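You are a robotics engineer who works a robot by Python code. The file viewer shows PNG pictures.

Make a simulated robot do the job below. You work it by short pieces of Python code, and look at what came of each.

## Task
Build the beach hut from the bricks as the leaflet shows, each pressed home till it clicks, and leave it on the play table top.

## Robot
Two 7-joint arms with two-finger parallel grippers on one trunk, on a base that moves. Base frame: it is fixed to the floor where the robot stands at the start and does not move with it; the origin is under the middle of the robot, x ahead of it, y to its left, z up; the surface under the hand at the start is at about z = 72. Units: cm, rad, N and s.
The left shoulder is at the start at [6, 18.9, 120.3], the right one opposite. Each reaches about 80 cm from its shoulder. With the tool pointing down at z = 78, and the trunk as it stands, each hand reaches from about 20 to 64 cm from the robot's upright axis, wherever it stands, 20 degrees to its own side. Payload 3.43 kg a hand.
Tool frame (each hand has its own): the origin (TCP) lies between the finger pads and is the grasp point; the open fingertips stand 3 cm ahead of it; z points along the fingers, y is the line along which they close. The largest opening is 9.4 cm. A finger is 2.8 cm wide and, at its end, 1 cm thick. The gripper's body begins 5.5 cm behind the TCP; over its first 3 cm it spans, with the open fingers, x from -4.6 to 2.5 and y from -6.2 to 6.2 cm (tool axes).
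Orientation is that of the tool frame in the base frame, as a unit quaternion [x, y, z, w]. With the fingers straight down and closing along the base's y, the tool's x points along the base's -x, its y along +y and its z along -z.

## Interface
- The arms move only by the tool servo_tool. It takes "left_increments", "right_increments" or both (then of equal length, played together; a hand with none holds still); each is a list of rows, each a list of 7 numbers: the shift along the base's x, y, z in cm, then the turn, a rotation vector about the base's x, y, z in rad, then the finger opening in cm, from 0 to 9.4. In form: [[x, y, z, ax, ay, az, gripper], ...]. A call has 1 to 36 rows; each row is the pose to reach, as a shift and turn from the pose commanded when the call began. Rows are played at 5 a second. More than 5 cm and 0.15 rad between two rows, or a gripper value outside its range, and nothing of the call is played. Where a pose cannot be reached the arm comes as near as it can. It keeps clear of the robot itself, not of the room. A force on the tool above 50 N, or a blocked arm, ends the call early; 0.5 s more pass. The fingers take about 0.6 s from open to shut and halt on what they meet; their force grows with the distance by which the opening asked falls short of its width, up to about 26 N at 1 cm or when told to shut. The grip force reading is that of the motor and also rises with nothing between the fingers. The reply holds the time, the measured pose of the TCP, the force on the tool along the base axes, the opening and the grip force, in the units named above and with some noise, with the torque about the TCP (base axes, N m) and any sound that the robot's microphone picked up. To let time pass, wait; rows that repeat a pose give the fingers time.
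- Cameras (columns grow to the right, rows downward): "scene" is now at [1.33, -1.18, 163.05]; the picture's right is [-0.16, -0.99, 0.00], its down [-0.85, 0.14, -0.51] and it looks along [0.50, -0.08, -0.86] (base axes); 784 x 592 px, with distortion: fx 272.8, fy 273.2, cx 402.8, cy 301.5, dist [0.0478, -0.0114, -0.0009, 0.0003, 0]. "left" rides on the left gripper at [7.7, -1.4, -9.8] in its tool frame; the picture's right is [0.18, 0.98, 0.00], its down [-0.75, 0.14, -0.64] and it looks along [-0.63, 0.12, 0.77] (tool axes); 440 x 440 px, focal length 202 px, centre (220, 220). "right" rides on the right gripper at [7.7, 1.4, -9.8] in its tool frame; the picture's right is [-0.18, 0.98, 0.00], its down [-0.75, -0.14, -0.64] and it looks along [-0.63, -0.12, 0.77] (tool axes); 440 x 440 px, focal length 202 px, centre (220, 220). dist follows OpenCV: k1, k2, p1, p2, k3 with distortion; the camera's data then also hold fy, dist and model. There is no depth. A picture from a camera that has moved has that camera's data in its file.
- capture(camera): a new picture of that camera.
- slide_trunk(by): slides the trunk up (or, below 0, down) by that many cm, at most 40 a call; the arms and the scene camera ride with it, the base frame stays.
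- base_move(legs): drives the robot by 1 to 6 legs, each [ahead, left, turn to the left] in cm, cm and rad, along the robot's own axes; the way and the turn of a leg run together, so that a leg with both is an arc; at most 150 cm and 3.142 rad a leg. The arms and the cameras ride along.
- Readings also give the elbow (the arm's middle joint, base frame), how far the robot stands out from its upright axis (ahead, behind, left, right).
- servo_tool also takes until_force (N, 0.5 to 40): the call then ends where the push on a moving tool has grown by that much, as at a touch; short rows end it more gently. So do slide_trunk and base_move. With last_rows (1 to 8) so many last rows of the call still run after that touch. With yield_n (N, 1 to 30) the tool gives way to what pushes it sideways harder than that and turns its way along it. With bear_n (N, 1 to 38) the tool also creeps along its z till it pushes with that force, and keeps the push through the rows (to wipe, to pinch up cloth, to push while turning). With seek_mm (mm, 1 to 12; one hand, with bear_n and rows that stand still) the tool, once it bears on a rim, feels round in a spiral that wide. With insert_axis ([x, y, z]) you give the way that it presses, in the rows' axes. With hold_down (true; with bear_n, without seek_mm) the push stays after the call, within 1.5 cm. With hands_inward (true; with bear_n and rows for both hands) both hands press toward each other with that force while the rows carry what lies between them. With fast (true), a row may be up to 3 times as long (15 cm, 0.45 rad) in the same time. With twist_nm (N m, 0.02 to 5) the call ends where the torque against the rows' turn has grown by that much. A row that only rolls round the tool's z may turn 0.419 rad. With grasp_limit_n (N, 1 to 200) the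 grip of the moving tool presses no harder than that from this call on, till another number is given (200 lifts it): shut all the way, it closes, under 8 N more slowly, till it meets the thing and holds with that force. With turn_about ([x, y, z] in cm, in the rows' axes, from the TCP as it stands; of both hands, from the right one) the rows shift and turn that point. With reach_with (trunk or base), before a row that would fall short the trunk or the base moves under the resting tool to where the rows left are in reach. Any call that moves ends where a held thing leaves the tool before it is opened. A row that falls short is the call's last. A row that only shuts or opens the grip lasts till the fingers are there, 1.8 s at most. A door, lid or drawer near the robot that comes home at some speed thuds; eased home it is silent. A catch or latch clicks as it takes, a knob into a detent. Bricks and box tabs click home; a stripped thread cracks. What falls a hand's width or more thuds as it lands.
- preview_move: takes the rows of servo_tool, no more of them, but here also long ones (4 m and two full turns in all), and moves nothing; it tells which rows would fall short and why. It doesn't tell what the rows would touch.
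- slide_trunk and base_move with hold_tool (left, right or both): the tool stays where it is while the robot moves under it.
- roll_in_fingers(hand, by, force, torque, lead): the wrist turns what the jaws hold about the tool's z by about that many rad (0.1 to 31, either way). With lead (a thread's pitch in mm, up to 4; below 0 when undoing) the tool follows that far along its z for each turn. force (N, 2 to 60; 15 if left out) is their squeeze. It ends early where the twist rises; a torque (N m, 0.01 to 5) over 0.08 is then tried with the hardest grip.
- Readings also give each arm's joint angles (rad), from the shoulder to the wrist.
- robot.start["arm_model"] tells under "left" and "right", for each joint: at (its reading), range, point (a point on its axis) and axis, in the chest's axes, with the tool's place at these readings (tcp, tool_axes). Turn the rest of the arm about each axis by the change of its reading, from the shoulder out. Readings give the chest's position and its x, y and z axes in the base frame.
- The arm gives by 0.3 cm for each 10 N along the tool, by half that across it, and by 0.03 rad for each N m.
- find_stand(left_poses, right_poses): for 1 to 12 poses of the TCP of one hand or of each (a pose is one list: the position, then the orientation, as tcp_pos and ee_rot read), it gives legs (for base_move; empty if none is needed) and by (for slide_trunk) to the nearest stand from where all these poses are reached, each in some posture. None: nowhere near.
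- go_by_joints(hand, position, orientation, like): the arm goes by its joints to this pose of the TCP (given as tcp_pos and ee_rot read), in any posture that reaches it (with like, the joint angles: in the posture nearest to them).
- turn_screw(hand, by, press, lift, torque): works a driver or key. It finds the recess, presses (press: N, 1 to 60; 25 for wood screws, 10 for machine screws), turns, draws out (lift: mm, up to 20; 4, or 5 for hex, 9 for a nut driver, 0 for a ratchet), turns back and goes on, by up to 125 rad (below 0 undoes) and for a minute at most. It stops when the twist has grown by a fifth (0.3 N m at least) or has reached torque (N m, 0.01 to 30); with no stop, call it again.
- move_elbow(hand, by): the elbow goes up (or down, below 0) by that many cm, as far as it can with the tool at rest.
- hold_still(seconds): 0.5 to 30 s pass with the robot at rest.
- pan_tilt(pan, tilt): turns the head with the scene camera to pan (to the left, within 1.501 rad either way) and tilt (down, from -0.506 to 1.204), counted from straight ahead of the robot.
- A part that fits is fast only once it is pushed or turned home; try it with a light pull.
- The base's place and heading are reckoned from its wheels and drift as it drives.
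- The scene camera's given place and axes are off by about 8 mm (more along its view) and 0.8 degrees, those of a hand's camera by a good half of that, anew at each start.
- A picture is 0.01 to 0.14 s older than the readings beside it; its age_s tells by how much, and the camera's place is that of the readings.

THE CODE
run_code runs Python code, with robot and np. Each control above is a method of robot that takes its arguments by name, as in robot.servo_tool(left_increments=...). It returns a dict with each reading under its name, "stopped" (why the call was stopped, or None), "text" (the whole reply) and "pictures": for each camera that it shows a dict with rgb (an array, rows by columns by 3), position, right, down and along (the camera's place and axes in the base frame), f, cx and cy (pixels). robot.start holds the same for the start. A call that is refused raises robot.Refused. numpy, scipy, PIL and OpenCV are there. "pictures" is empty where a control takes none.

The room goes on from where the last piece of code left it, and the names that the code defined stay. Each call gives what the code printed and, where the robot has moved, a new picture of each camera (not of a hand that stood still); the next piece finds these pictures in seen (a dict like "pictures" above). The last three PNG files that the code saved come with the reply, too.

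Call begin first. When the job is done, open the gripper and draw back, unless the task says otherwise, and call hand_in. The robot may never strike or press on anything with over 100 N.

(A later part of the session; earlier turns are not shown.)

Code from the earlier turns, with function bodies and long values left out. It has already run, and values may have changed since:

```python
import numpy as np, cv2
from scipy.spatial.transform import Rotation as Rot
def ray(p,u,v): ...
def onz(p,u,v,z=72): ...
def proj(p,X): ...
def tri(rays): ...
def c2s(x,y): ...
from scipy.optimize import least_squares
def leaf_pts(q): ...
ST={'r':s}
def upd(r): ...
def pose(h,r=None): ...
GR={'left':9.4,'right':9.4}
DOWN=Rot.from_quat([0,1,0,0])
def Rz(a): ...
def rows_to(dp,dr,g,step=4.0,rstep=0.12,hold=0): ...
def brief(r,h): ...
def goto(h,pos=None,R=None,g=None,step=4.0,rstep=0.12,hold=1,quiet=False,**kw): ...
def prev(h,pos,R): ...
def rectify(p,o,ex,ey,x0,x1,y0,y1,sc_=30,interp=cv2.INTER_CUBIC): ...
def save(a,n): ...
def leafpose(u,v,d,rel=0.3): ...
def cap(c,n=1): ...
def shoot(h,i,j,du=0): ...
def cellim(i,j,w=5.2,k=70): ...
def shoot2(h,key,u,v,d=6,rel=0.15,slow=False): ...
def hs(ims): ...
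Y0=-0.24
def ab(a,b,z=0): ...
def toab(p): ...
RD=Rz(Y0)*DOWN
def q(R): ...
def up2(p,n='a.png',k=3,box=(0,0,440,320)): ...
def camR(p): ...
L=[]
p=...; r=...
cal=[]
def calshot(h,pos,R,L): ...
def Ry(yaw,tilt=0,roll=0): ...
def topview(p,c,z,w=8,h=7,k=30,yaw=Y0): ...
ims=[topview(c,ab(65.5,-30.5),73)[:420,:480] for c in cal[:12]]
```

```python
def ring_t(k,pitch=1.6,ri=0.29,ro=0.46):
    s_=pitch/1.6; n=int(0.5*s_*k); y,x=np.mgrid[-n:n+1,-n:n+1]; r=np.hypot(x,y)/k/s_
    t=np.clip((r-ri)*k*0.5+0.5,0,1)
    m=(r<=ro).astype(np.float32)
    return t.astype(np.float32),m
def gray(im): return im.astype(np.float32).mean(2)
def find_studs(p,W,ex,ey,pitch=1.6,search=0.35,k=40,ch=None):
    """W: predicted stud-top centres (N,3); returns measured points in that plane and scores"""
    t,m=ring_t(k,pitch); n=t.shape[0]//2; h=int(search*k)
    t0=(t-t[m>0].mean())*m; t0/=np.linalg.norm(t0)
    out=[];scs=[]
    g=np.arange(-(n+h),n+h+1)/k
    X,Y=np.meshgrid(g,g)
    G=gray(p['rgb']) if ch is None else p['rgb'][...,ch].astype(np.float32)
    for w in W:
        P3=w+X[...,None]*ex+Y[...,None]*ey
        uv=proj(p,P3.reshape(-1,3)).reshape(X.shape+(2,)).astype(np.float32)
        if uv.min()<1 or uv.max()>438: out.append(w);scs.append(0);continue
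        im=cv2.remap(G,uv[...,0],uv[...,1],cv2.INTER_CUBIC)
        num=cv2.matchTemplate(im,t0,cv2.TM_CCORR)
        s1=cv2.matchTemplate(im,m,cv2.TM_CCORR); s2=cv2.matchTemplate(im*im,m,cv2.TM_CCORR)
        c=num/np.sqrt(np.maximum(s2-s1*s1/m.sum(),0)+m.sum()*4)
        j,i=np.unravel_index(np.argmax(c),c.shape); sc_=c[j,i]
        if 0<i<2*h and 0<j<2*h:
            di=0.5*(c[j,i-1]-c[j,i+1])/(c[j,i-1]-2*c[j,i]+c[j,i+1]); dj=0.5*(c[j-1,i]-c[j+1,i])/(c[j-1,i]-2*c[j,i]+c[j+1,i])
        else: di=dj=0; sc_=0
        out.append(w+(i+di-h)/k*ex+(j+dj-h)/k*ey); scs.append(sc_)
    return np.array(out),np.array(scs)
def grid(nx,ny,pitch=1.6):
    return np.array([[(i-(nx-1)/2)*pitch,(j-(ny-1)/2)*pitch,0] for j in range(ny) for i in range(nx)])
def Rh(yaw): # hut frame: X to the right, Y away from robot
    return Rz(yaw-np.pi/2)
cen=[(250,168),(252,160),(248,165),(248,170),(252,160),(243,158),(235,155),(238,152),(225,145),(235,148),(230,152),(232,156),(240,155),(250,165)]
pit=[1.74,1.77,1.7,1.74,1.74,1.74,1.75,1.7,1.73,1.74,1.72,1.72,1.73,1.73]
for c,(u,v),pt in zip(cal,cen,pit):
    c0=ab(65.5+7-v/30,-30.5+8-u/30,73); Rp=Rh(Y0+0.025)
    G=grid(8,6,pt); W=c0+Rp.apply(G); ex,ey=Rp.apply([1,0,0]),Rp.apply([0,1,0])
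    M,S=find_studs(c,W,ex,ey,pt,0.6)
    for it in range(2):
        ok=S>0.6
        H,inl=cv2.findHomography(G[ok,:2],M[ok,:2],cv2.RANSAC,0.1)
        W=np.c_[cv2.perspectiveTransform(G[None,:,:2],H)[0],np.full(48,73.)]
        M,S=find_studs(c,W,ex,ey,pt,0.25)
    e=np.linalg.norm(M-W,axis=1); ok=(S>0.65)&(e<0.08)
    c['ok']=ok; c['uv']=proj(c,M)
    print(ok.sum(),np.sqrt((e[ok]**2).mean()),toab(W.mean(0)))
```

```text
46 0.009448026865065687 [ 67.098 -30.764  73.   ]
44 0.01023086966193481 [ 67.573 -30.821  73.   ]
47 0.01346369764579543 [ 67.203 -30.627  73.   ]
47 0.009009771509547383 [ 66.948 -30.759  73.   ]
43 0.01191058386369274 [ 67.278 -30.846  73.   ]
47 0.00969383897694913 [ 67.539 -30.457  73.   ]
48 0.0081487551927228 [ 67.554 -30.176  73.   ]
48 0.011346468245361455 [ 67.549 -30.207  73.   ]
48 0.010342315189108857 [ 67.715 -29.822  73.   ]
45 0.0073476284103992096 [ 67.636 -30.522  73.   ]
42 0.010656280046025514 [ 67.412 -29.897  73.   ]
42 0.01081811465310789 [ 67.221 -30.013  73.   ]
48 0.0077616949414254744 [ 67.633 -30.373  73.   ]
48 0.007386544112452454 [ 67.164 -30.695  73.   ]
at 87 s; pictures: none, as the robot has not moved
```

```python
def corr(p,x):
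    R=camR(p); q_=dict(p)
    q_['position']=p['position']+R@x[:3]
    R2=R@Rot.from_rotvec(x[3:6]).as_matrix()
    q_['right'],q_['down'],q_['along']=R2.T
    if len(x)>6: q_['f']=p['f']*(1+x[6])
    if len(x)>7: q_['cx']=p['cx']+x[7]; q_['cy']=p['cy']+x[8]
    return q_
def bundle(cal,nint=0,fixp=None):
    def res(v,per=False):
        Rp=Rh(v[3])*Rot.from_rotvec([v[4],v[5],0]); W=v[:3]+Rp.apply(grid(8,6,fixp or v[6]))
        o=[(proj(corr(c,v[7:]),W[c['ok']])-c['uv'][c['ok']]) for c in cal]
        return o if per else np.concatenate([a.ravel() for a in o])
    v0=np.r_[ab(67,-30.5,73),Y0,0,0,1.6,np.zeros(6+nint)]
    r=least_squares(res,v0,loss='soft_l1',f_scale=0.5)
    return r.x,res(r.x,True)
for nint in (0,1,3):
    v,o=bundle(cal,nint)
    print(nint,toab(v[:3]),np.round(v[3:7],4),np.round(v[7:],4),'rms',np.sqrt(np.mean(np.concatenate(o)**2)))
    if nint==0: 
        for a in o: print('   ',a.mean(0),a.std(0))
```

```text
0 [ 67.089 -30.334  72.817] [-0.202 -0.004 -0.007  1.636] [ 0.397 -0.45   1.196  0.01   0.002 -0.009] rms 0.8139510058765892
    [0.527 1.618] [0.169 0.18 ]
    [ 0.286 -1.605] [0.418 0.174]
    [-0.325  0.48 ] [0.094 0.091]
    [0.279 0.008] [0.284 0.145]
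    [-0.012  0.111] [0.129 0.187]
    [-0.806  0.62 ] [0.274 0.293]
    [-1.137  0.771] [0.201 0.14 ]
    [-0.042 -0.464] [0.104 0.181]
    [ 0.571 -1.433] [0.157 0.284]
    [1.106 0.182] [0.239 0.179]
    [ 0.203 -0.713] [0.098 0.307]
    [-1.366  0.913] [0.329 0.233]
    [ 0.146 -0.288] [0.301 0.423]
    [-0.155 -0.988] [0.128 0.348]
1 [ 67.089 -30.334  72.816] [-0.202 -0.004 -0.006  1.636] [ 0.397 -0.448  1.187  0.01   0.002 -0.009  0.001] rms 0.8137515766434835
3 [ 67.092 -30.339  72.788] [-0.203 -0.004 -0.005  1.638] [ 0.396 -0.502  1.331  0.017 -0.006 -0.009 -0.005 -1.708 -1.816] rms 0.8104704111094293
at 87 s; pictures: none, as the robot has not moved
```

```python
G48=grid(8,6,1.6)
op=[G48[c['ok']].astype(np.float32) for c in cal]; ip=[c['uv'][c['ok']].astype(np.float32) for c in cal]
K0=np.array([[202.,0,220],[0,202,220],[0,0,1]])
for fl in [cv2.CALIB_FIX_K1|cv2.CALIB_FIX_K2|cv2.CALIB_FIX_K3|cv2.CALIB_ZERO_TANGENT_DIST|cv2.CALIB_FIX_ASPECT_RATIO, cv2.CALIB_FIX_K2|cv2.CALIB_FIX_K3|cv2.CALIB_ZERO_TANGENT_DIST|cv2.CALIB_FIX_ASPECT_RATIO]:
    o=cv2.calibrateCameraExtended(op,ip,(440,440),K0.copy(),np.zeros(5),flags=fl|cv2.CALIB_USE_INTRINSIC_GUESS)
    print(o[0],o[1].ravel(),o[2].ravel(),o[5].ravel()[:5])
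def pnp(G,uv,K):
    ok,rv,tv=cv2.solvePnP(G.astype(float),uv.astype(float),K,None,flags=cv2.SOLVEPNP_IPPE)
    rv,tv=cv2.solvePnPRefineLM(G.astype(float),uv.astype(float),K,None,rv,tv)
    return Rot.from_rotvec(rv.ravel()),tv.ravel()
Kc=np.array([[202.,0,219.5],[0,202,219.5],[0,0,1]])
for c in cal: c['pnp']=pnp(G48[c['ok']],c['uv'][c['ok']],Kc)
NOMt=np.array([7.7,1.4,-9.77]); NOMR=Rot.from_matrix(np.mean([c['tcp'][1].inv().as_matrix()@camR(c) for c in cal],0))
print(np.mean([c['tcp'][1].inv().apply(c['position']-c['tcp'][0]) for c in cal],0),NOMR.as_matrix())
def tool_from_cam(c):
    R=Rot.from_matrix(camR(c))*NOMR.inv(); return c['position']-R.apply(NOMt),R
def handeye(cal,src,fs=False):
    def res(v,per=False):
        Xt=v[:3]; XR=NOMR*Rot.from_rotvec(v[3:6]); Pt=v[6:9]; PR=Rh(v[9]); s_=v[10] if fs else 1
        o=[]
        for c in cal:
            Rc,tc=c['pnp']; Rcam=PR*Rc.inv(); tcam=Pt-Rcam.apply(tc*s_)
            Rt=Rcam*XR.inv(); tt=tcam-Rt.apply(Xt)
            for sname in src:
                t,R=c['tcp'] if sname=='tcp' else tool_from_cam(c)
                o.append(np.r_[(t-tt)/0.08,(R*Rt.inv()).as_rotvec()/0.003])
        return np.array(o) if per else np.concatenate(o)
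    r=least_squares(res,np.r_[NOMt,0,0,0,ab(67,-30.3,73),Y0,1])
    J=r.jac[:,:11 if fs else 10]; sd=np.sqrt(np.diag(np.linalg.inv(J.T@J)))*r.fun.std()
    return r.x,res(r.x,True)*[.08,.08,.08,.003,.003,.003],sd
for src in (['tcp'],['cam'],['tcp','cam']):
    for fs in (False,True):
        v,o,sd=handeye(cal,src,fs); print(src,np.round(v,4),'\n    res',np.round(o.std(0),4),'sd',sd)
v,o,sd=handeye(cal,['tcp','cam']); print(o)
```

```text
0.10208663328824176 [202.389   0.    219.652   0.    202.389 219.877   0.      0.      1.   ] [0. 0. 0. 0. 0.] [0.    0.248 0.048 0.233 0.   ]
0.1020824359500902 [202.442   0.    219.65    0.    202.442 219.889   0.      0.      1.   ] [0. 0. 0. 0. 0.] [0.    0.3   0.049 0.236 0.001]
[ 7.683  1.421 -9.761] [[-0.184 -0.753 -0.631]
 [ 0.983 -0.141 -0.118]
 [ 0.    -0.642  0.766]]
['tcp'] [  7.172   1.858  -8.397   0.003  -0.009   0.005  57.851 -45.344  73.125  -0.218   1.   ] 
    res [0.051 0.049 0.054 0.002 0.002 0.001] sd [0.017 0.027 0.088 0.001 0.002 0.003 0.016 0.017 0.088 0.003]
['tcp'] [  7.152   1.853  -8.381   0.003  -0.009   0.005  57.847 -45.344  73.16   -0.218   0.997] 
    res [0.051 0.049 0.054 0.002 0.002 0.001] sd [0.044 0.028 0.094 0.001 0.002 0.003 0.018 0.017 0.112 0.003 0.006]
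['cam'] [  7.184   1.759  -8.261   0.003  -0.007   0.003  57.927 -45.413  72.978  -0.215   1.   ] 
    res [0.071 0.053 0.075 0.002 0.002 0.001] sd [0.02  0.031 0.1   0.001 0.002 0.003 0.018 0.019 0.1   0.004]
['cam'] [  7.253   1.774  -8.315   0.003  -0.007   0.003  57.941 -45.412  72.86   -0.215   1.011] 
    res [0.071 0.054 0.071 0.002 0.002 0.001] sd [0.049 0.032 0.105 0.001 0.002 0.003 0.02  0.019 0.125 0.004 0.007]
['tcp', 'cam'] [  7.178   1.809  -8.329   0.003  -0.008   0.004  57.889 -45.379  73.052  -0.217   1.   ] 
    res [0.069 0.063 0.066 0.002 0.002 0.001] sd [0.014 0.022 0.071 0.    0.002 0.002 0.013 0.014 0.071 0.003]
['tcp', 'cam'] [  7.202   1.814  -8.348   0.003  -0.008   0.004  57.894 -45.378  73.01   -0.217   1.004] 
    res [0.069 0.063 0.065 0.002 0.002 0.001] sd [0.035 0.023 0.075 0.    0.002 0.002 0.015 0.014 0.09  0.003 0.005]
[[-0.081 -0.034  0.015  0.002  0.001 -0.001]
 [-0.051 -0.003 -0.061  0.     0.001 -0.002]
 [-0.106 -0.055 -0.009 -0.002  0.003 -0.001]
 [ 0.051 -0.047  0.11  -0.     0.001 -0.001]
 [ 0.027  0.075  0.033 -0.002 -0.003 -0.002]
 [ 0.058  0.05   0.088 -0.004 -0.002  0.   ]
 [-0.007  0.048  0.019 -0.     0.001  0.001]
 [ 0.052 -0.024  0.045  0.002  0.002  0.001]
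 [-0.162 -0.037  0.151  0.002  0.002  0.001]
 [ 0.053 -0.065 -0.004  0.001 -0.    -0.   ]
 [ 0.004  0.047  0.049 -0.     0.    -0.001]
 [-0.102  0.     0.042  0.     0.001 -0.   ]
 [-0.057  0.052  0.056 -0.003 -0.001  0.   ]
 [-0.099 -0.047 -0.146 -0.003  0.    -0.   ]
 [ 0.041 -0.025 -0.02   0.001  0.    -0.001]
 [ 0.007  0.001  0.101  0.003 -0.001  0.003]
 [-0.047  0.094 -0.051  0.002 -0.001 -0.001]
 [ 0.131  0.059 -0.008 -0.    -0.002  0.001]
 [-0.008  0.051 -0.033  0.     0.     0.001]
 [ 0.018 -0.065 -0.039  0.001  0.    -0.   ]
 [ 0.012  0.063  0.    -0.002  0.002  0.002]
 [ 0.034  0.012 -0.027 -0.004  0.003  0.   ]
 [ 0.042  0.049 -0.016  0.001  0.006 -0.   ]
 [ 0.011 -0.207 -0.044 -0.001  0.004 -0.001]
 [-0.053  0.011 -0.076  0.002  0.001  0.001]
 [ 0.069  0.035 -0.132 -0.001 -0.001 -0.   ]
 [ 0.031 -0.083 -0.035 -0.002  0.003  0.   ]
 [ 0.133  0.044 -0.01  -0.001  0.    -0.   ]]
at 87 s; pictures: none, as the robot has not moved
```

```python
v,_,_=handeye(cal,['tcp','cam'])
HE={'right':dict(t=v[:3].copy(),R=NOMR*Rot.from_rotvec(v[3:6]),nt=np.array([7.683,1.421,-9.761]),nR=NOMR)}
def look(h='right',n=2):
    p=cap(h,n); he=HE[h]
    R1=Rot.from_matrix(camR(p))*he['nR'].inv(); t1=p['position']-R1.apply(he['nt'])
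    t0,R0=pose(h)
    t=0.62*t0+0.38*t1; R=Rot.from_rotvec(0.5*(R1*R0.inv()).as_rotvec())*R0
    return setcam(p,t,R,h)
def setcam(p,t,R,h='right'):
    he=HE[h]; p=dict(p); p['tool']=(t,R); p['position']=t+R.apply(he['t'])
    p['right'],p['down'],p['along']=(R*he['R']).as_matrix().T; p['cx']=p['cy']=219.5; p['f']=202.
    return p
def snd(r):
    return [l for l in r['text'].split('\n') if not any(l.startswith(k) for k in ('time_s','left_','right_','trunk travel','robot x','stands out','chest','head pan'))]
goto('right',ab(52,-35,82),Ry(0),g=0)
goto('right',ab(52,-35,76.2),Ry(0),step=2)
r=goto('right',ab(52,-35,74.4),None,step=0.1,until_force=3)
print(snd(r))
r=upd(robot.hold_still(seconds=0.6)); brief(r,'right')
p=look(); print(p['tool'][0]); up2(p)
goto('right',ab(52,-35,80),None,step=2)
```

```text
right p [ 41.96 -46.48  82.  ] rv [-0.002  0.    -0.237] F [-0.1, -0.1, -0.1] T [0.0, 0.02, 0.01] w 0.0 gf 20.8 stop None
right p [ 42.41 -46.07  76.29] rv [-0.002  0.    -0.243] F [0.2, 0.1, -0.2] T [0.02, -0.04, 0.0] w 0.0 gf 20.1 stop None
right p [ 42.23 -46.28  75.  ] rv [-0.002  0.    -0.244] F [0.2, -0.2, 0.1] T [-0.02, -0.01, 0.0] w 0.0 gf 19.8 stop stopped in row 16 (right hand): the force on the tool changed by as much as was asked; the commanded pose now lies on the row's line, as far along as the tool got
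["right joints allow a turn about the tool's z of: [6.109, -5.411]", "stopped in row 16 (right hand): the force on the tool changed by as much as was asked; the commanded pose now lies on the row's line, as far along as the tool got"]
right p [ 42.23 -46.27  75.  ] rv [-0.002  0.    -0.244] F [0.5, 0.4, -0.4] T [0.0, -0.03, 0.0] w 0.0 gf 20.6 stop None
[ 42.288 -46.322  75.041]
right p [ 42.14 -46.45  79.91] rv [-0.002  0.    -0.244] F [0.9, -0.5, 0.1] T [0.01, 0.0, -0.04] w 0.0 gf 20.7 stop None
at 96 s; pictures: scene, right, a.png
```

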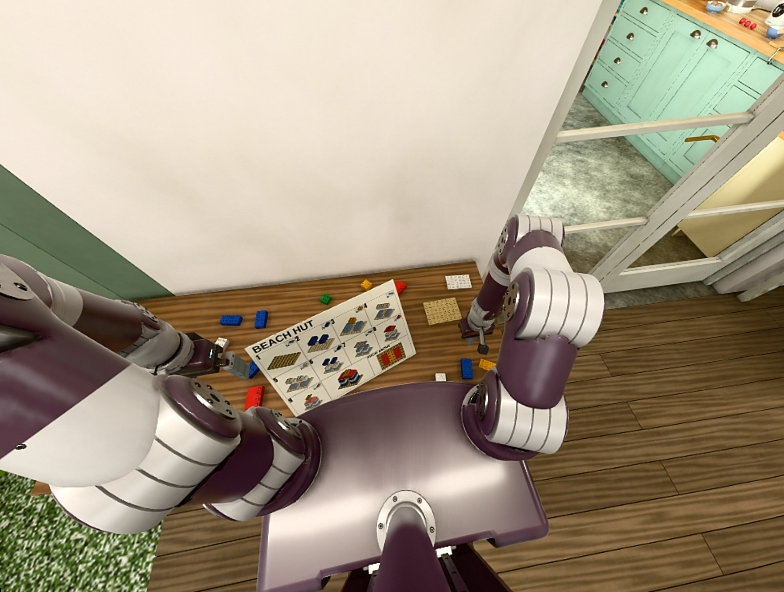

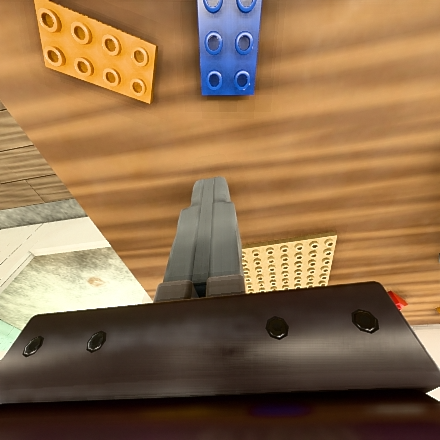

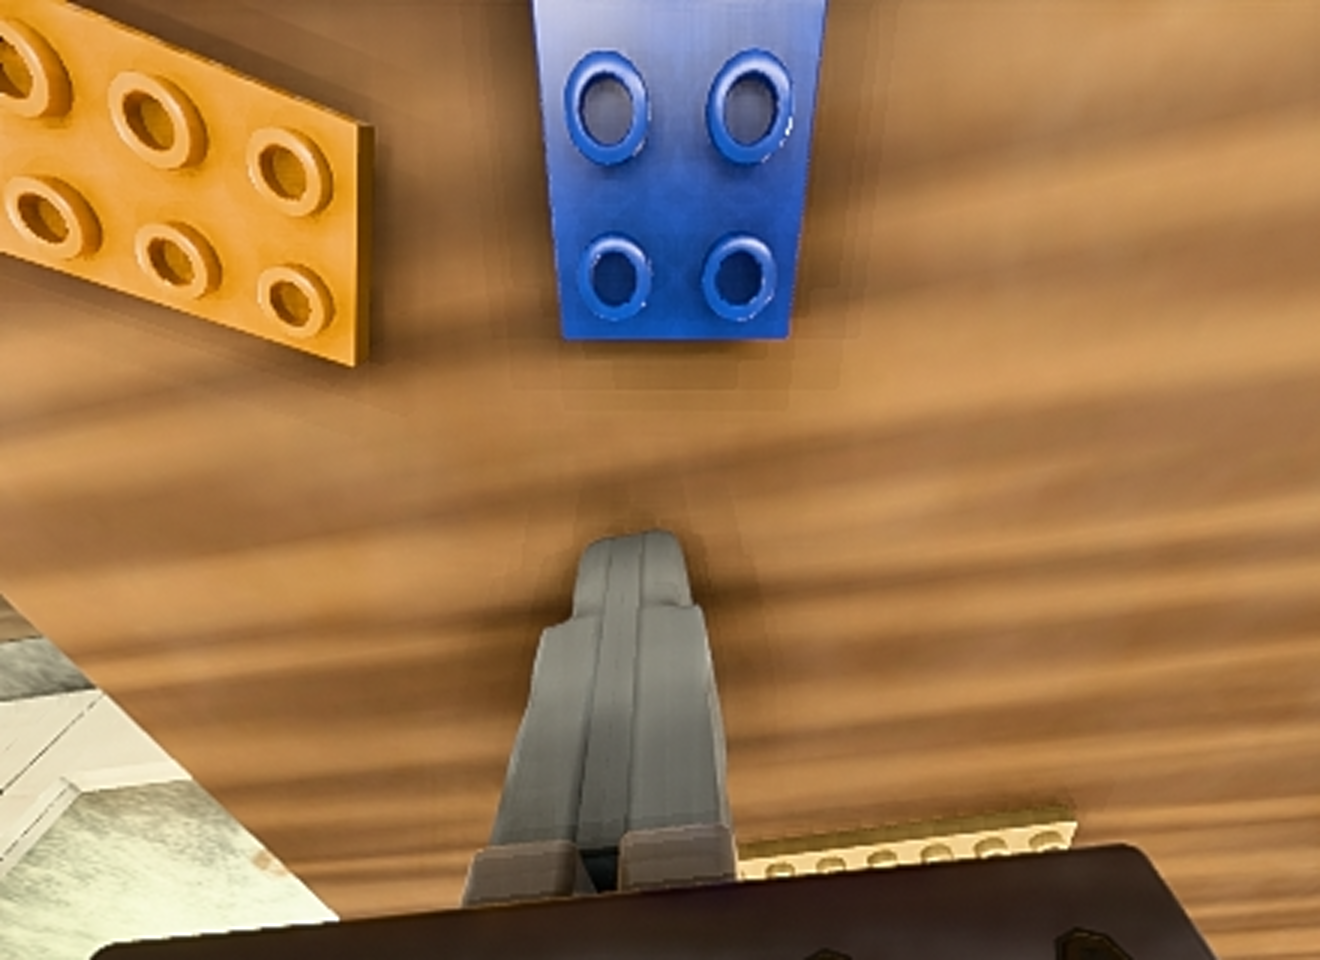

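```python
def fit_pose(p,G,t,R,search=0.3,free='xyzw',minsc=0.55,iters=3,ch=None,verbose=True,use=None):
    """G model stud-top points in piece frame. free: xyz + w(yaw) + t(tilts)."""
    t=np.array(t,float)
    for it in range(iters):
        W=t+R.apply(G); ex,ey=R.apply([1,0,0]),R.apply([0,1,0])
        M,S=find_studs(p,W,ex,ey,1.6,search if it==0 else 0.15,ch=ch)
        ok=S>minsc
        if use is not None: ok&=use
        uv=proj(p,M)
        if ok.sum()<2: print('too few studs',S); return None
        mask=np.array(['x' in free,'y' in free,'z' in free,'t' in free,'t' in free,'w' in free])
        def app(v):
            f=np.zeros(6); f[mask]=v; return t+f[:3],Rot.from_rotvec(f[3:])*R
        def res(v):
            a,b=app(v); return (proj(p,a+b.apply(G[ok]))-uv[ok]).ravel()
        r=least_squares(res,np.zeros(mask.sum()),loss='cauchy',f_scale=0.4)
        t,R=app(r.x)
    e=np.linalg.norm(r.fun.reshape(-1,2),axis=1)
    info=dict(n=int(ok.sum()),med=float(np.median(e)),mx=float(e.max()),S=S,uv=uv,ok=ok)
    if verbose: print('  fit n',info['n'],'of',len(G),'med %.2f max %.2f px'%(info['med'],info['mx']),'score %.2f'%S[ok].mean())
    return t,R,info
def search_piece(p,G,c,zs,rad=3.5,yaws=None,k=20,ch=None):
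    w=rad+np.abs(G).max()*1.5+1
    im=rectify(p,np.array([c[0],c[1],zs]),np.array([1.,0,0]),np.array([0,-1.,0]),-w,w,-w,w,k)
    g=gray(im) if ch is None else im[...,ch].astype(np.float32)
    t,m=ring_t(k); n=t.shape[0]//2; t0=(t-t[m>0].mean())*m; t0/=np.linalg.norm(t0)
    num=cv2.matchTemplate(g,t0,cv2.TM_CCORR); s1=cv2.matchTemplate(g,m,cv2.TM_CCORR); s2=cv2.matchTemplate(g*g,m,cv2.TM_CCORR)
    C=np.pad(num/np.sqrt(np.maximum(s2-s1*s1/m.sum(),0)+m.sum()*9),n)
    C=np.maximum(C,0)**2
    C=cv2.dilate(C,np.ones((3,3),np.uint8))
    h=int(rad*k); c0=int(round(w*k)); best=(-1,)
    for yaw in (np.arange(-np.pi/2,np.pi/2,0.02) if yaws is None else yaws):
        o=np.round(Rz(yaw).apply(G)[:,:2]*k).astype(int)
        A=sum(C[c0+dy-h:c0+dy+h+1,c0+dx-h:c0+dx+h+1] for dx,dy in o)/len(o)
        j,i=np.unravel_index(A.argmax(),A.shape)
        if A[j,i]>best[0]: best=(A[j,i],np.array([c[0]+(i-h)/k,c[1]+(j-h)/k,zs]),yaw)
    return best
def yaw_of(R): e=R.apply([1,0,0]); return np.arctan2(e[1],e[0])
def overlay(p,items,n='a.png',k=4,box=(100,40,340,260)):
    x0,y0,x1,y1=box
    im=cv2.resize(p['rgb'][y0:y1,x0:x1],None,fx=k,fy=k,interpolation=cv2.INTER_CUBIC)
    th=np.linspace(0,2*np.pi,13); circ=np.c_[np.cos(th),np.sin(th),0*th]*0.3
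    f=lambda X:np.round(((proj(p,X)-[x0,y0]+0.5)*k-0.5)*16).astype(np.int32)
    for G,t,R,col in items:
        for g in G: cv2.polylines(im,[f(t+R.apply(g+circ))],False,col,1,cv2.LINE_AA,4)
    if n: save(im,n)
    return im
goto('right',ab(44.5,-32.8,80),Ry(0),g=7)
p=look('right',3)
G24=grid(4,2)
b=search_piece(p,G24,ab(43,-32.8),74.32); print(b[0],toab(b[1]),b[2]-Y0)
for ch in (None,0,1,2):
    t,R,info=fit_pose(p,G24,b[1],Rz(b[2]),ch=ch); print(ch,toab(t),yaw_of(R)-Y0,info['S'])
overlay(p,[(G24,t,R,(255,255,0))])
```

```text
right p [ 35.57 -42.52  80.16] rv [-0.002  0.002 -0.241] F [1.0, 0.4, -0.1] T [0.0, 0.01, -0.03] w 6.97 gf 0.1 stop None
0.7812504 [ 43.74 -32.67  74.32] -0.21079632679489557
  fit n 8 of 8 med 0.08 max 0.14 px score 0.88
None [ 43.738 -32.665  74.319] -0.19536285165927786 [0.823 0.887 0.881 0.954 0.827 0.867 0.839 0.937]
  fit n 8 of 8 med 0.11 max 0.17 px score 0.77
0 [ 43.738 -32.665  74.315] -0.1966883583586228 [0.656 0.78  0.798 0.861 0.677 0.726 0.811 0.872]
  fit n 8 of 8 med 0.08 max 0.13 px score 0.88
1 [ 43.739 -32.665  74.317] -0.1953863324549932 [0.827 0.882 0.877 0.955 0.826 0.864 0.835 0.94 ]
  fit n 8 of 8 med 0.07 max 0.13 px score 0.91
2 [ 43.739 -32.664  74.316] -0.19443546046140997 [0.9   0.94  0.922 0.926 0.909 0.932 0.808 0.924]
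at 97 s; pictures: scene, right, a.png
```

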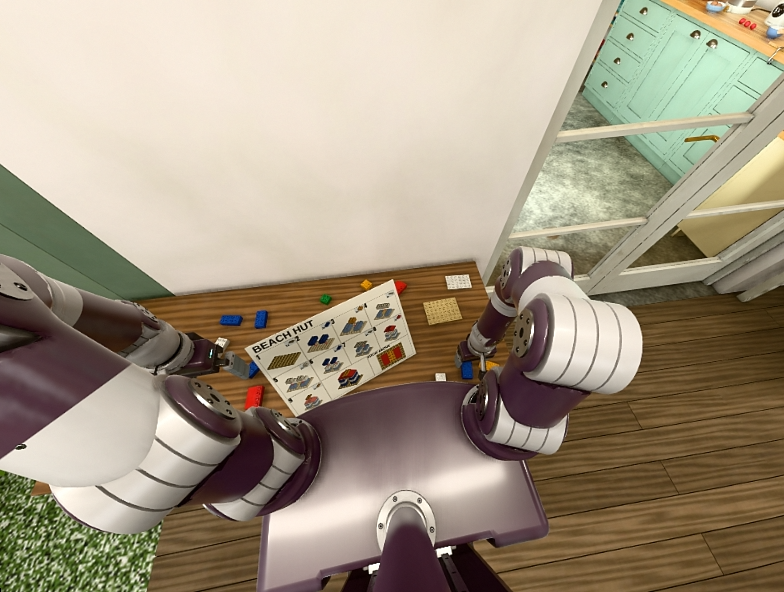

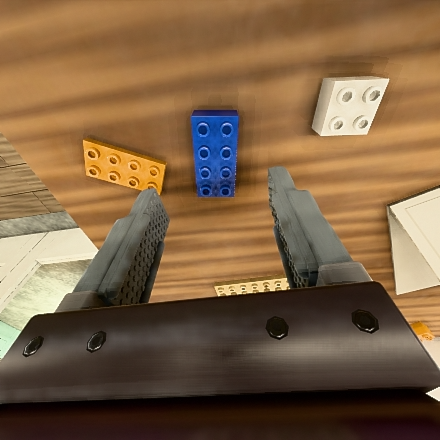

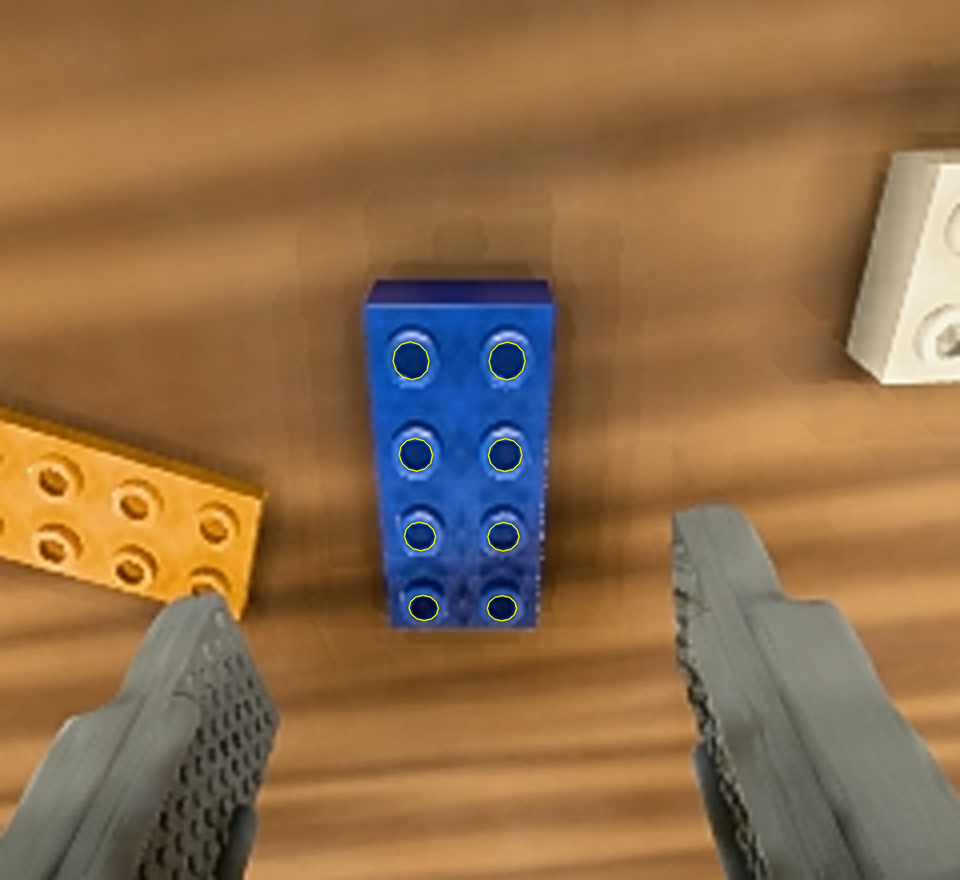

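```python
def rel(h,dp,dr=(0,0,0),g=None,step=2.0,rstep=0.12,hold=2,quiet=True,**kw):
    if g is not None: GR[h]=g
    rows=rows_to(np.array(dp,float),np.array(dr,float),GR[h],step,rstep,hold)
    r=upd(robot.servo_tool(**{h+'_increments':rows},**kw))
    if not quiet or r['stopped']: brief(r,h)
    return r
def intool(p,t,R):
    tt,RT=p['tool']; return RT.inv().apply(t-tt),RT.inv()*R
def Rt(yaw): return Rz(yaw)*DOWN
bt,byaw=t.copy(),yaw_of(R)
goto('right',[bt[0],bt[1],78.3],Rt(byaw),g=4.4,hold=2)
p=look('right',2)
t,R,info=fit_pose(p,G24,bt,Rz(byaw)); a,b_=intool(p,t,R); print(a,(b_*DOWN).as_rotvec(),p['tool'][0],t)
overlay(p,[(G24,t,R,(255,255,0))])
```

```text
right p [ 34.76 -42.28  78.31] rv [ 0.014  0.008 -0.429] F [0.1, 0.1, -0.6] T [0.02, 0.02, 0.01] w 4.4 gf 0.0 stop None
  fit n 8 of 8 med 0.08 max 0.31 px score 0.82
[ 0.063 -0.055  3.924] [ 0.011 -0.009  0.009] [ 34.832 -42.251  78.321] [ 34.737 -42.222  74.397]
at 99 s; pictures: scene, right, a.png
```

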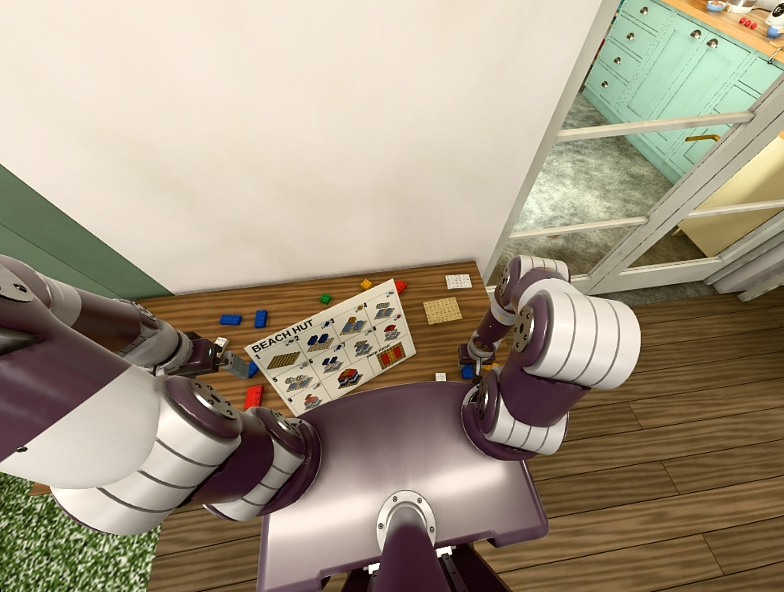

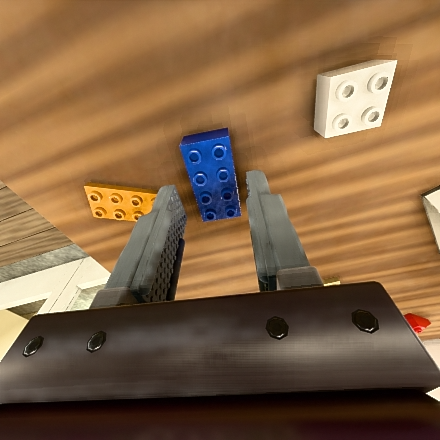

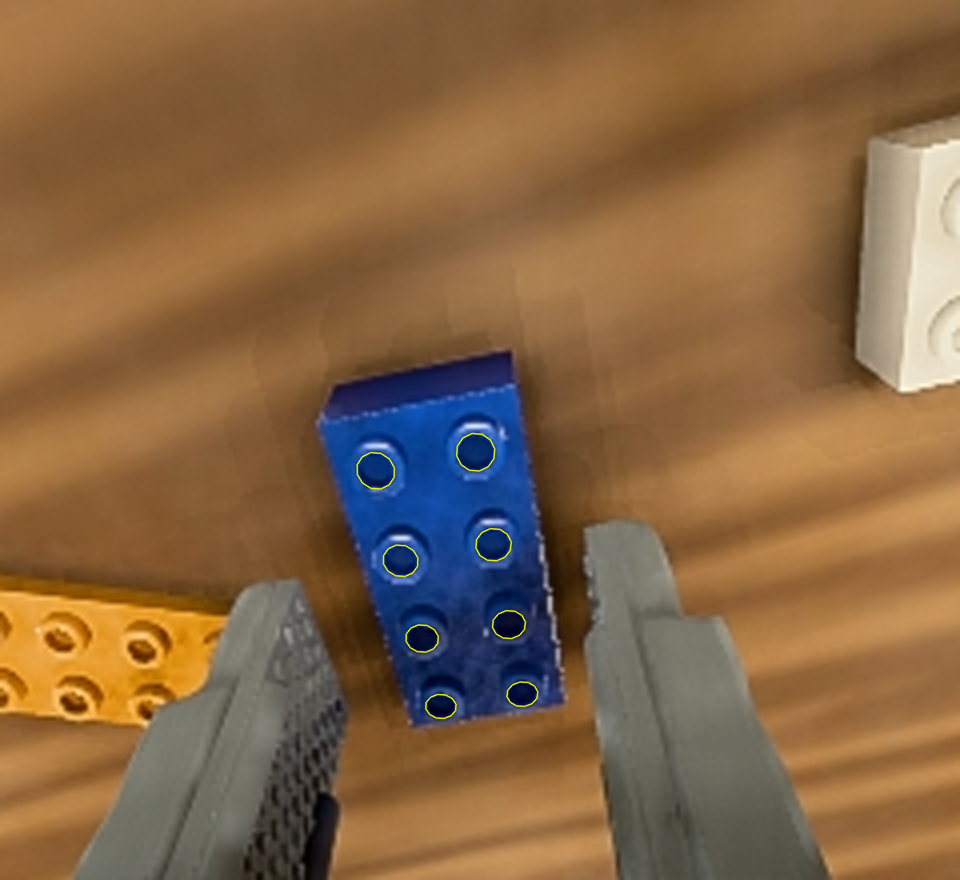

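```python
def tiltof(R): 
    z=R.apply([0,0,1]); return np.array([z[1],-z[0]])*(-1 if z[2]>0 else 1)
tt,RT=p['tool']
rel('right',[t[0]-tt[0],t[1]-tt[1],-(a[2]-1.38)],(Rt(yaw_of(R))*RT.inv()).as_rotvec(),step=1,quiet=False)
p=look('right',2); t,R,info=fit_pose(p,G24,t,R); a,b_=intool(p,t,R); print(a,(b_*DOWN).as_rotvec(),p['tool'][0],t)
r=rel('right',[0,0,0],g=0,hold=3,quiet=False); print(snd(r))
p=look('right',2); t,R,info=fit_pose(p,G24,t,R); a,b_=intool(p,t,R); print(a,(b_*DOWN).as_rotvec(),p['tool'][0],t)
r=rel('right',[0,0,5],quiet=False); print(snd(r))
p=look('right',3); tt,RT=p['tool']
for fr in ('xyzw','xyzwt'):
    t,R,info=fit_pose(p,G24,tt+RT.apply(a),RT*b_,free=fr); a2,b2=intool(p,t,R); print(a2,(b2*DOWN).as_rotvec())
overlay(p,[(G24,t,R,(255,255,0))])
```

```text
right p [ 34.81 -42.3   75.84] rv [ 0.016  0.01  -0.438] F [-0.3, 0.6, 0.6] T [0.0, 0.03, -0.04] w 4.4 gf 0.0 stop None
  fit n 8 of 8 med 0.08 max 0.17 px score 0.83
[ 0.191 -0.002  1.429] [ 0.014 -0.013 -0.001] [ 34.886 -42.247  75.791] [ 34.704 -42.141  74.365]
right p [ 34.81 -42.27  75.86] rv [ 0.016  0.01  -0.438] F [0.4, 0.9, 0.6] T [0.04, 0.01, -0.01] w 3.06 gf 25.6 stop None
["right joints allow a turn about the tool's z of: [5.934, 0.0]"]
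  fit n 8 of 8 med 0.19 max 0.53 px score 0.73
[ 0.239 -0.019  1.442] [ 0.014 -0.013  0.001] [ 34.887 -42.218  75.812] [ 34.654 -42.108  74.373]
right p [ 35.   -42.19  80.85] rv [ 0.016  0.01  -0.438] F [0.0, 0.5, -0.2] T [0.04, -0.01, -0.02] w 3.06 gf 26.0 stop None
["right joints allow a turn about the tool's z of: [5.934, -5.585]"]
  fit n 7 of 8 med 0.14 max 0.55 px score 0.74
[ 0.222 -0.021  1.462] [ 0.014 -0.013  0.001]
  fit n 7 of 8 med 0.16 max 0.52 px score 0.74
[ 0.234 -0.016  1.442] [ 0.01 -0.01  0.  ]
at 103 s; pictures: scene, right, a.png
```

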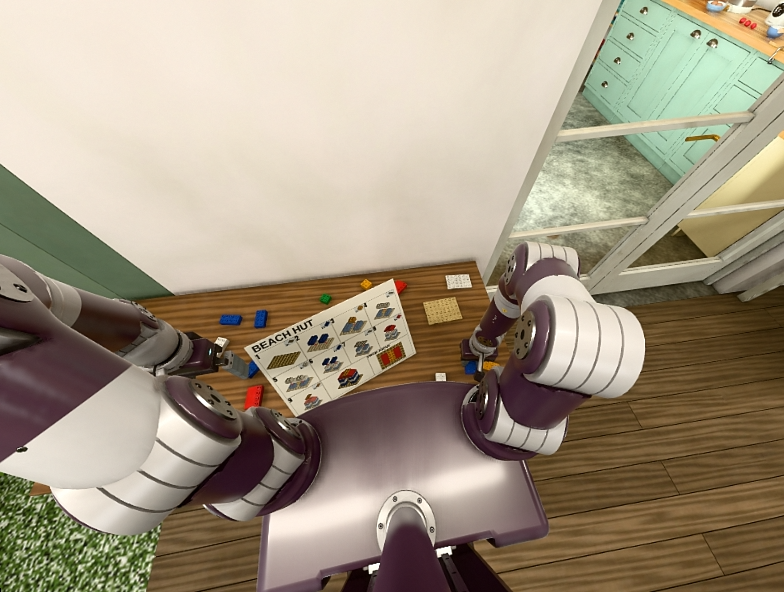

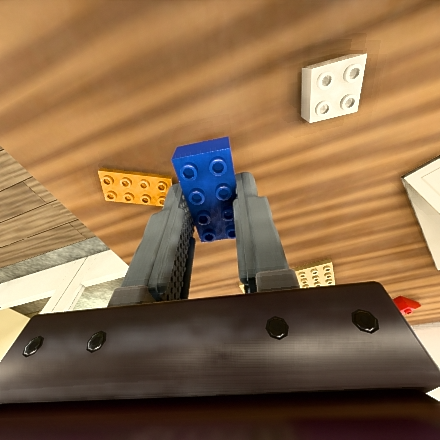

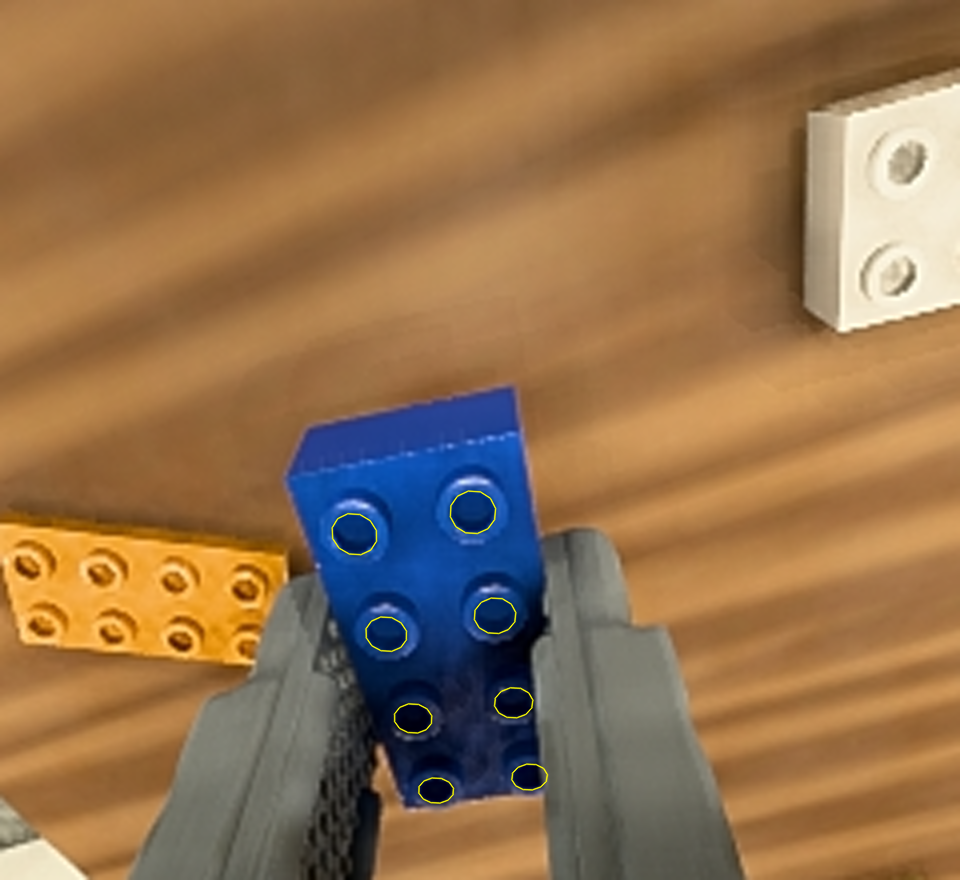

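```python
print(ST['r']['right_joint angles'])
BH,PH,SH=1.92,0.64,0.40
def hit_box(o,X,c,R,half):
    oo=R.inv().apply(o-c); dd=R.inv().apply(X-o)
    with np.errstate(divide='ignore',invalid='ignore'):
        t1=(-half-oo)/dd; t2=(half-oo)/dd
    lo=np.minimum(t1,t2).max(1); hi=np.maximum(t1,t2).min(1)
    return (lo<hi)&(lo<0.995)&(hi>0)
def hand_boxes(p,w):
    t,R=p['tool']; B=[]
    for s_ in (1,-1):
        B.append((t+R.apply([0,s_*(w/2+0.5),2.0]),R,np.array([1.35,0.52,1.0])))
        B.append((t+R.apply([0,s_*(w/2+0.8),-2.2]),R,np.array([1.4,0.82,3.3])))
    B.append((t+R.apply([-1,0,-7]),R,np.array([3.6,6.2,1.6])))
    return B
def visible(p,W,boxes,r=0.4):
    ok=np.ones(len(W),bool)
    for d in [(0,0,0),(r,0,0),(-r,0,0),(0,r,0),(0,-r,0)]:
        for c,R,h in boxes: ok&=~hit_box(p['position'],W+d,c,R,h)
    return ok
# hut model: origin = centre of base plate's stud-top plane
HUT=dict(t=ab(67.03,-30.3,73.04),yaw=-0.217-np.pi/2)
PARTS=[]   # (name, X, Y, z of its stud tops in hut frame, nx, ny, body height, studs)
def hut_model():
    G=[G48]; B=[]
    for nm,X,Y,Z,nx,ny,hh,Gs in PARTS:
        G.append(Gs+[X,Y,Z]); B.append((np.array([X,Y,Z-SH-hh/2]),np.array([nx*0.8,ny*0.8,hh/2])))
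    G=np.vstack(G); keep=np.ones(len(G),bool)
    for c,h in B: keep&=~np.all(np.abs(G-c)<h,axis=1)
    return G[keep],B
def fit_hut(p,extra=(),search=0.45,free='xyzw',verbose=True,minsc=0.6):
    G,B=hut_model(); t,R=HUT['t'],Rz(HUT['yaw'])
    for k,sr in enumerate((search,0.15)):
        boxes=[(t+R.apply(c),R,h) for c,h in B]+list(extra)+hand_boxes(p,ST['r']['right_gripper_width'])
        use=visible(p,t+R.apply(G),boxes)
        t,R,info=fit_pose(p,G[use],t,R,sr,free if k else 'xyzw',minsc,2,verbose=verbose and k==1)
    info['G']=G[use][info['ok']]
    HUT['t']=t; HUT['yaw']=yaw_of(R)
    return t,R,info
HELD=dict(G=G24,t=a2.copy(),R=b_,half=np.array([3.2,1.6,BH/2]),hh=BH)
HELD['t']=np.array([0.225,-0.02,1.455])
def held_pose(p):
    tt,RT=p['tool']; return tt+RT.apply(HELD['t']),RT*HELD['R']
def held_box(p):
    t,R=held_pose(p); return (t+R.apply([0,0,-SH/2-HELD['hh']/2]),R,HELD['half']+[0,0,SH/2])
def tool_for(X,Y,Z,phi,Ht=None,HR=None):
    Ht=HUT['t'] if Ht is None else Ht; HR=Rz(HUT['yaw']) if HR is None else HR
    t=Ht+HR.apply([X,Y,Z]); R=HR*Rz(phi)
    RT=R*HELD['R'].inv(); return t-RT.apply(HELD['t']),RT
TG=(3.2,0,BH,np.pi/2)
tt,RT=tool_for(TG[0],TG[1],TG[2]+3.0,TG[3])
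print(toab(tt),(RT*RD.inv()).as_rotvec())
goto('right',tt+[0,0,2],RT,step=3)
goto('right',tt,RT,hold=2)
p=look('right',3)
t,R,info=fit_hut(p,[held_box(p)]); print(toab(t),HUT['yaw']+np.pi/2)
overlay(p,[(info['G'],t,R,(255,0,0)),(HELD['G'],*held_pose(p),(255,255,0))],box=(100,60,400,280))
```

```text
[0.391, 0.237, 1.552, 1.372, 1.963, 0.012, -2.157]
[ 67.347 -33.494  79.412] [0.017 0.009 0.024]
right p [ 57.09 -48.69  81.27] rv [ 0.014  0.006 -0.222] F [-0.5, 0.3, -0.9] T [0.0, 0.03, -0.02] w 3.07 gf 25.9 stop None
right p [ 57.68 -48.42  79.27] rv [ 0.016  0.016 -0.212] F [-0.2, -0.1, 0.9] T [0.01, 0.0, -0.01] w 3.07 gf 26.1 stop None
  fit n 28 of 28 med 0.06 max 0.14 px score 0.92
[ 67.    -30.261  73.006] -0.21585468222765813
at 107 s; pictures: scene, right, a.png
```

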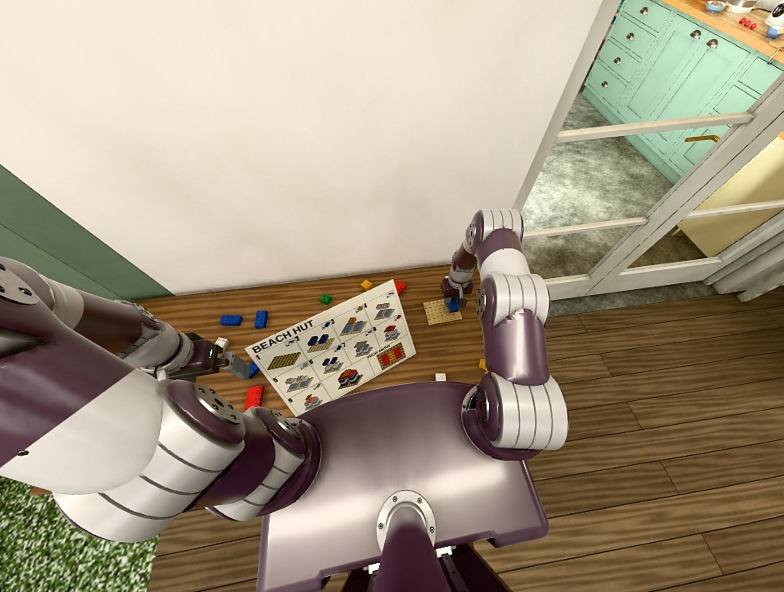

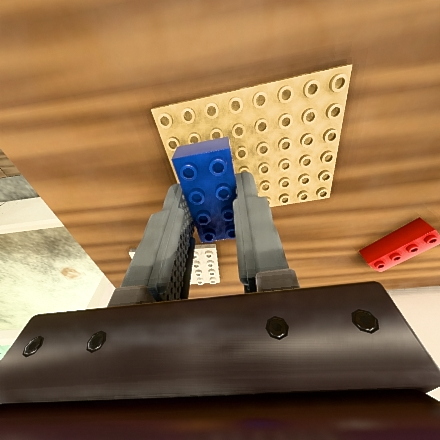

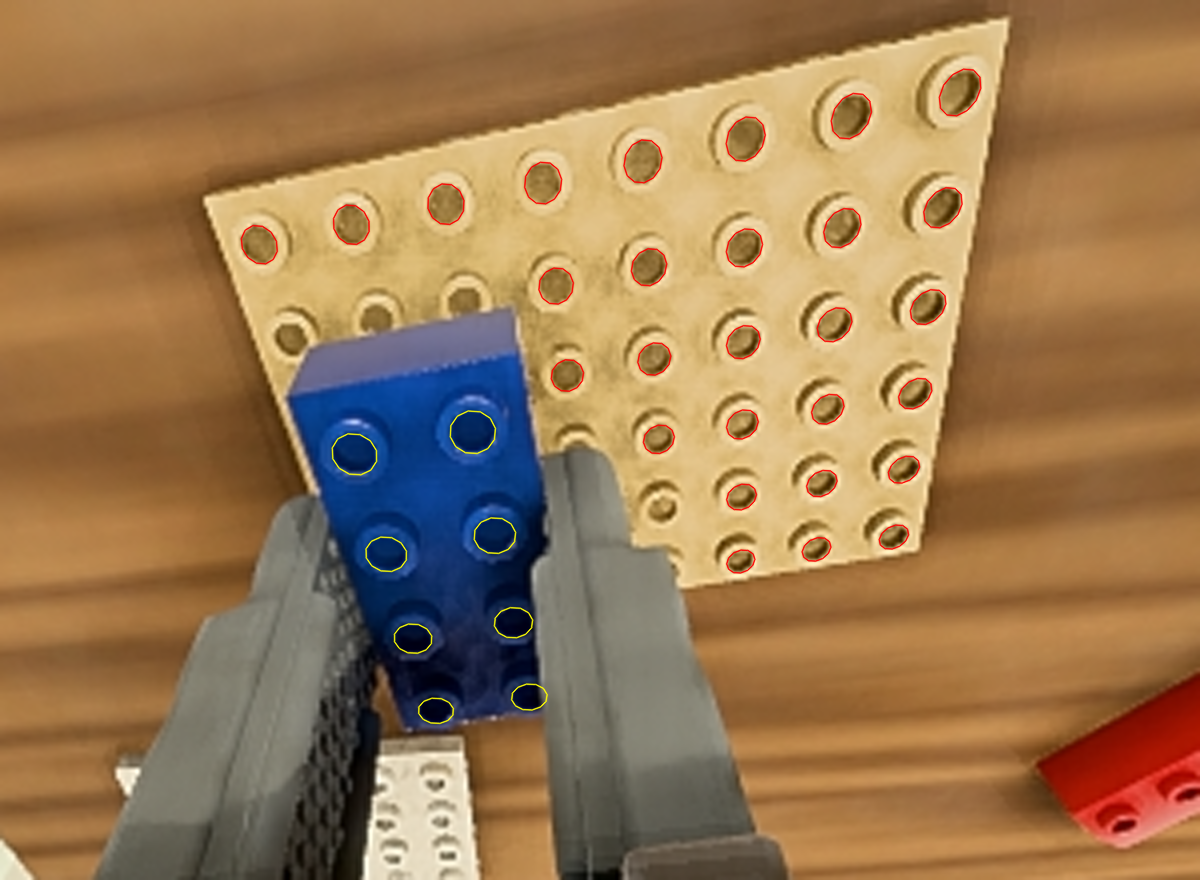

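```python
print(ST['r']['right_joint angles'])
HELD['R']=Rot.from_rotvec([0.007,-0.012,0.0])*DOWN.inv()
def measure(TG,refit=True,n=2,verbose=False,search=0.3):
    p=look('right',n)
    if refit:
        t,R=held_pose(p)
        use=visible(p,t+R.apply(HELD['G']),hand_boxes(p,ST['r']['right_gripper_width']),0.3)
        o=fit_pose(p,HELD['G'][use],t,R,0.25,HELD.get('free','xyzw'),0.6,2,ch=HELD.get('ch'),verbose=verbose)
        a,b=intool(p,o[0],o[1]); p['held']=(a,b); p['hinfo']=o[2]
    t,R,info=fit_hut(p,[held_box(p)],search,verbose=verbose); p['info']=info
    ht,hR=held_pose(p)
    eb=R.inv().apply(ht+hR.apply([0,0,-HELD['hh']-SH])-t)-[TG[0],TG[1],TG[2]-HELD['hh']-SH]   # error of the brick's underside, hut frame
    er=(hR*(R*Rz(TG[3])).inv()).as_rotvec()
    p['e']=eb; p['er']=er
    msg='err %s rot %s hutn %d med %.2f'%(np.round(eb,3),np.round(er,4),info['n'],info['med'])
    if refit: msg+=' | inhand d %s yaw %.4f n %d'%(np.round(a-HELD['t'],3),(b*HELD['R'].inv()).as_rotvec()[2],o[2]['n'])
    print(msg)
    return p
def servo(TG,hover,iters=4,tol=0.025,rtol=0.005,refit=True):
    p=measure(TG,refit)
    for i in range(iters):
        e=p['e']-[0,0,hover]
        if np.abs(e[:2]).max()<tol and abs(e[2])<0.15 and abs(p['er'][2])<rtol and np.abs(p['er'][:2]).max()<0.009: break
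        dr=-p['er']*np.array([0.7,0.7,1]); 
        dp=-Rz(HUT['yaw']).apply(e)
        ht,hR=held_pose(p); arm=ht+hR.apply([0,0,-HELD['hh']-SH])-p['tool'][0]
        dp-=np.cross(dr,arm)
        rel('right',dp,dr,step=1,hold=3)
        p=measure(TG,refit)
    return p
p=servo(TG,1.5,2)
p=servo(TG,0.75,4)
def show(p,n='a.png',box=(100,60,400,280)):
    overlay(p,[(p['info']['G'],HUT['t'],Rz(HUT['yaw']),(255,0,0)),(HELD['G'],*held_pose(p),(255,255,0))],n,box=box)
show(p)
```

```text
[0.197, 1.272, 0.14, 1.363, 0.026, 0.387, -0.253]
err [-0.108  0.224  2.886] rot [0.009 0.004 0.004] hutn 28 med 0.06 | inhand d [ 0.025 -0.002 -0.021] yaw 0.0032 n 8
err [-0.062  0.13   1.594] rot [ 0.006 -0.001  0.004] hutn 28 med 0.07 | inhand d [ 0.021 -0.002 -0.016] yaw 0.0030 n 8
err [-0.002 -0.     1.502] rot [ 0.005 -0.001  0.003] hutn 28 med 0.10 | inhand d [ 0.026  0.    -0.022] yaw 0.0031 n 8
err [-0.002 -0.     1.502] rot [ 0.005 -0.001  0.003] hutn 28 med 0.10 | inhand d [ 0.024 -0.    -0.019] yaw 0.0030 n 8
err [0.053 0.045 0.76 ] rot [-0.002  0.002 -0.005] hutn 27 med 0.09 | inhand d [ 0.026  0.    -0.023] yaw 0.0027 n 8
err [0.016 0.012 0.77 ] rot [-0.003  0.004  0.004] hutn 26 med 0.08 | inhand d [ 0.027  0.001 -0.024] yaw 0.0026 n 8
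at 111 s; pictures: scene, right, a.png
```

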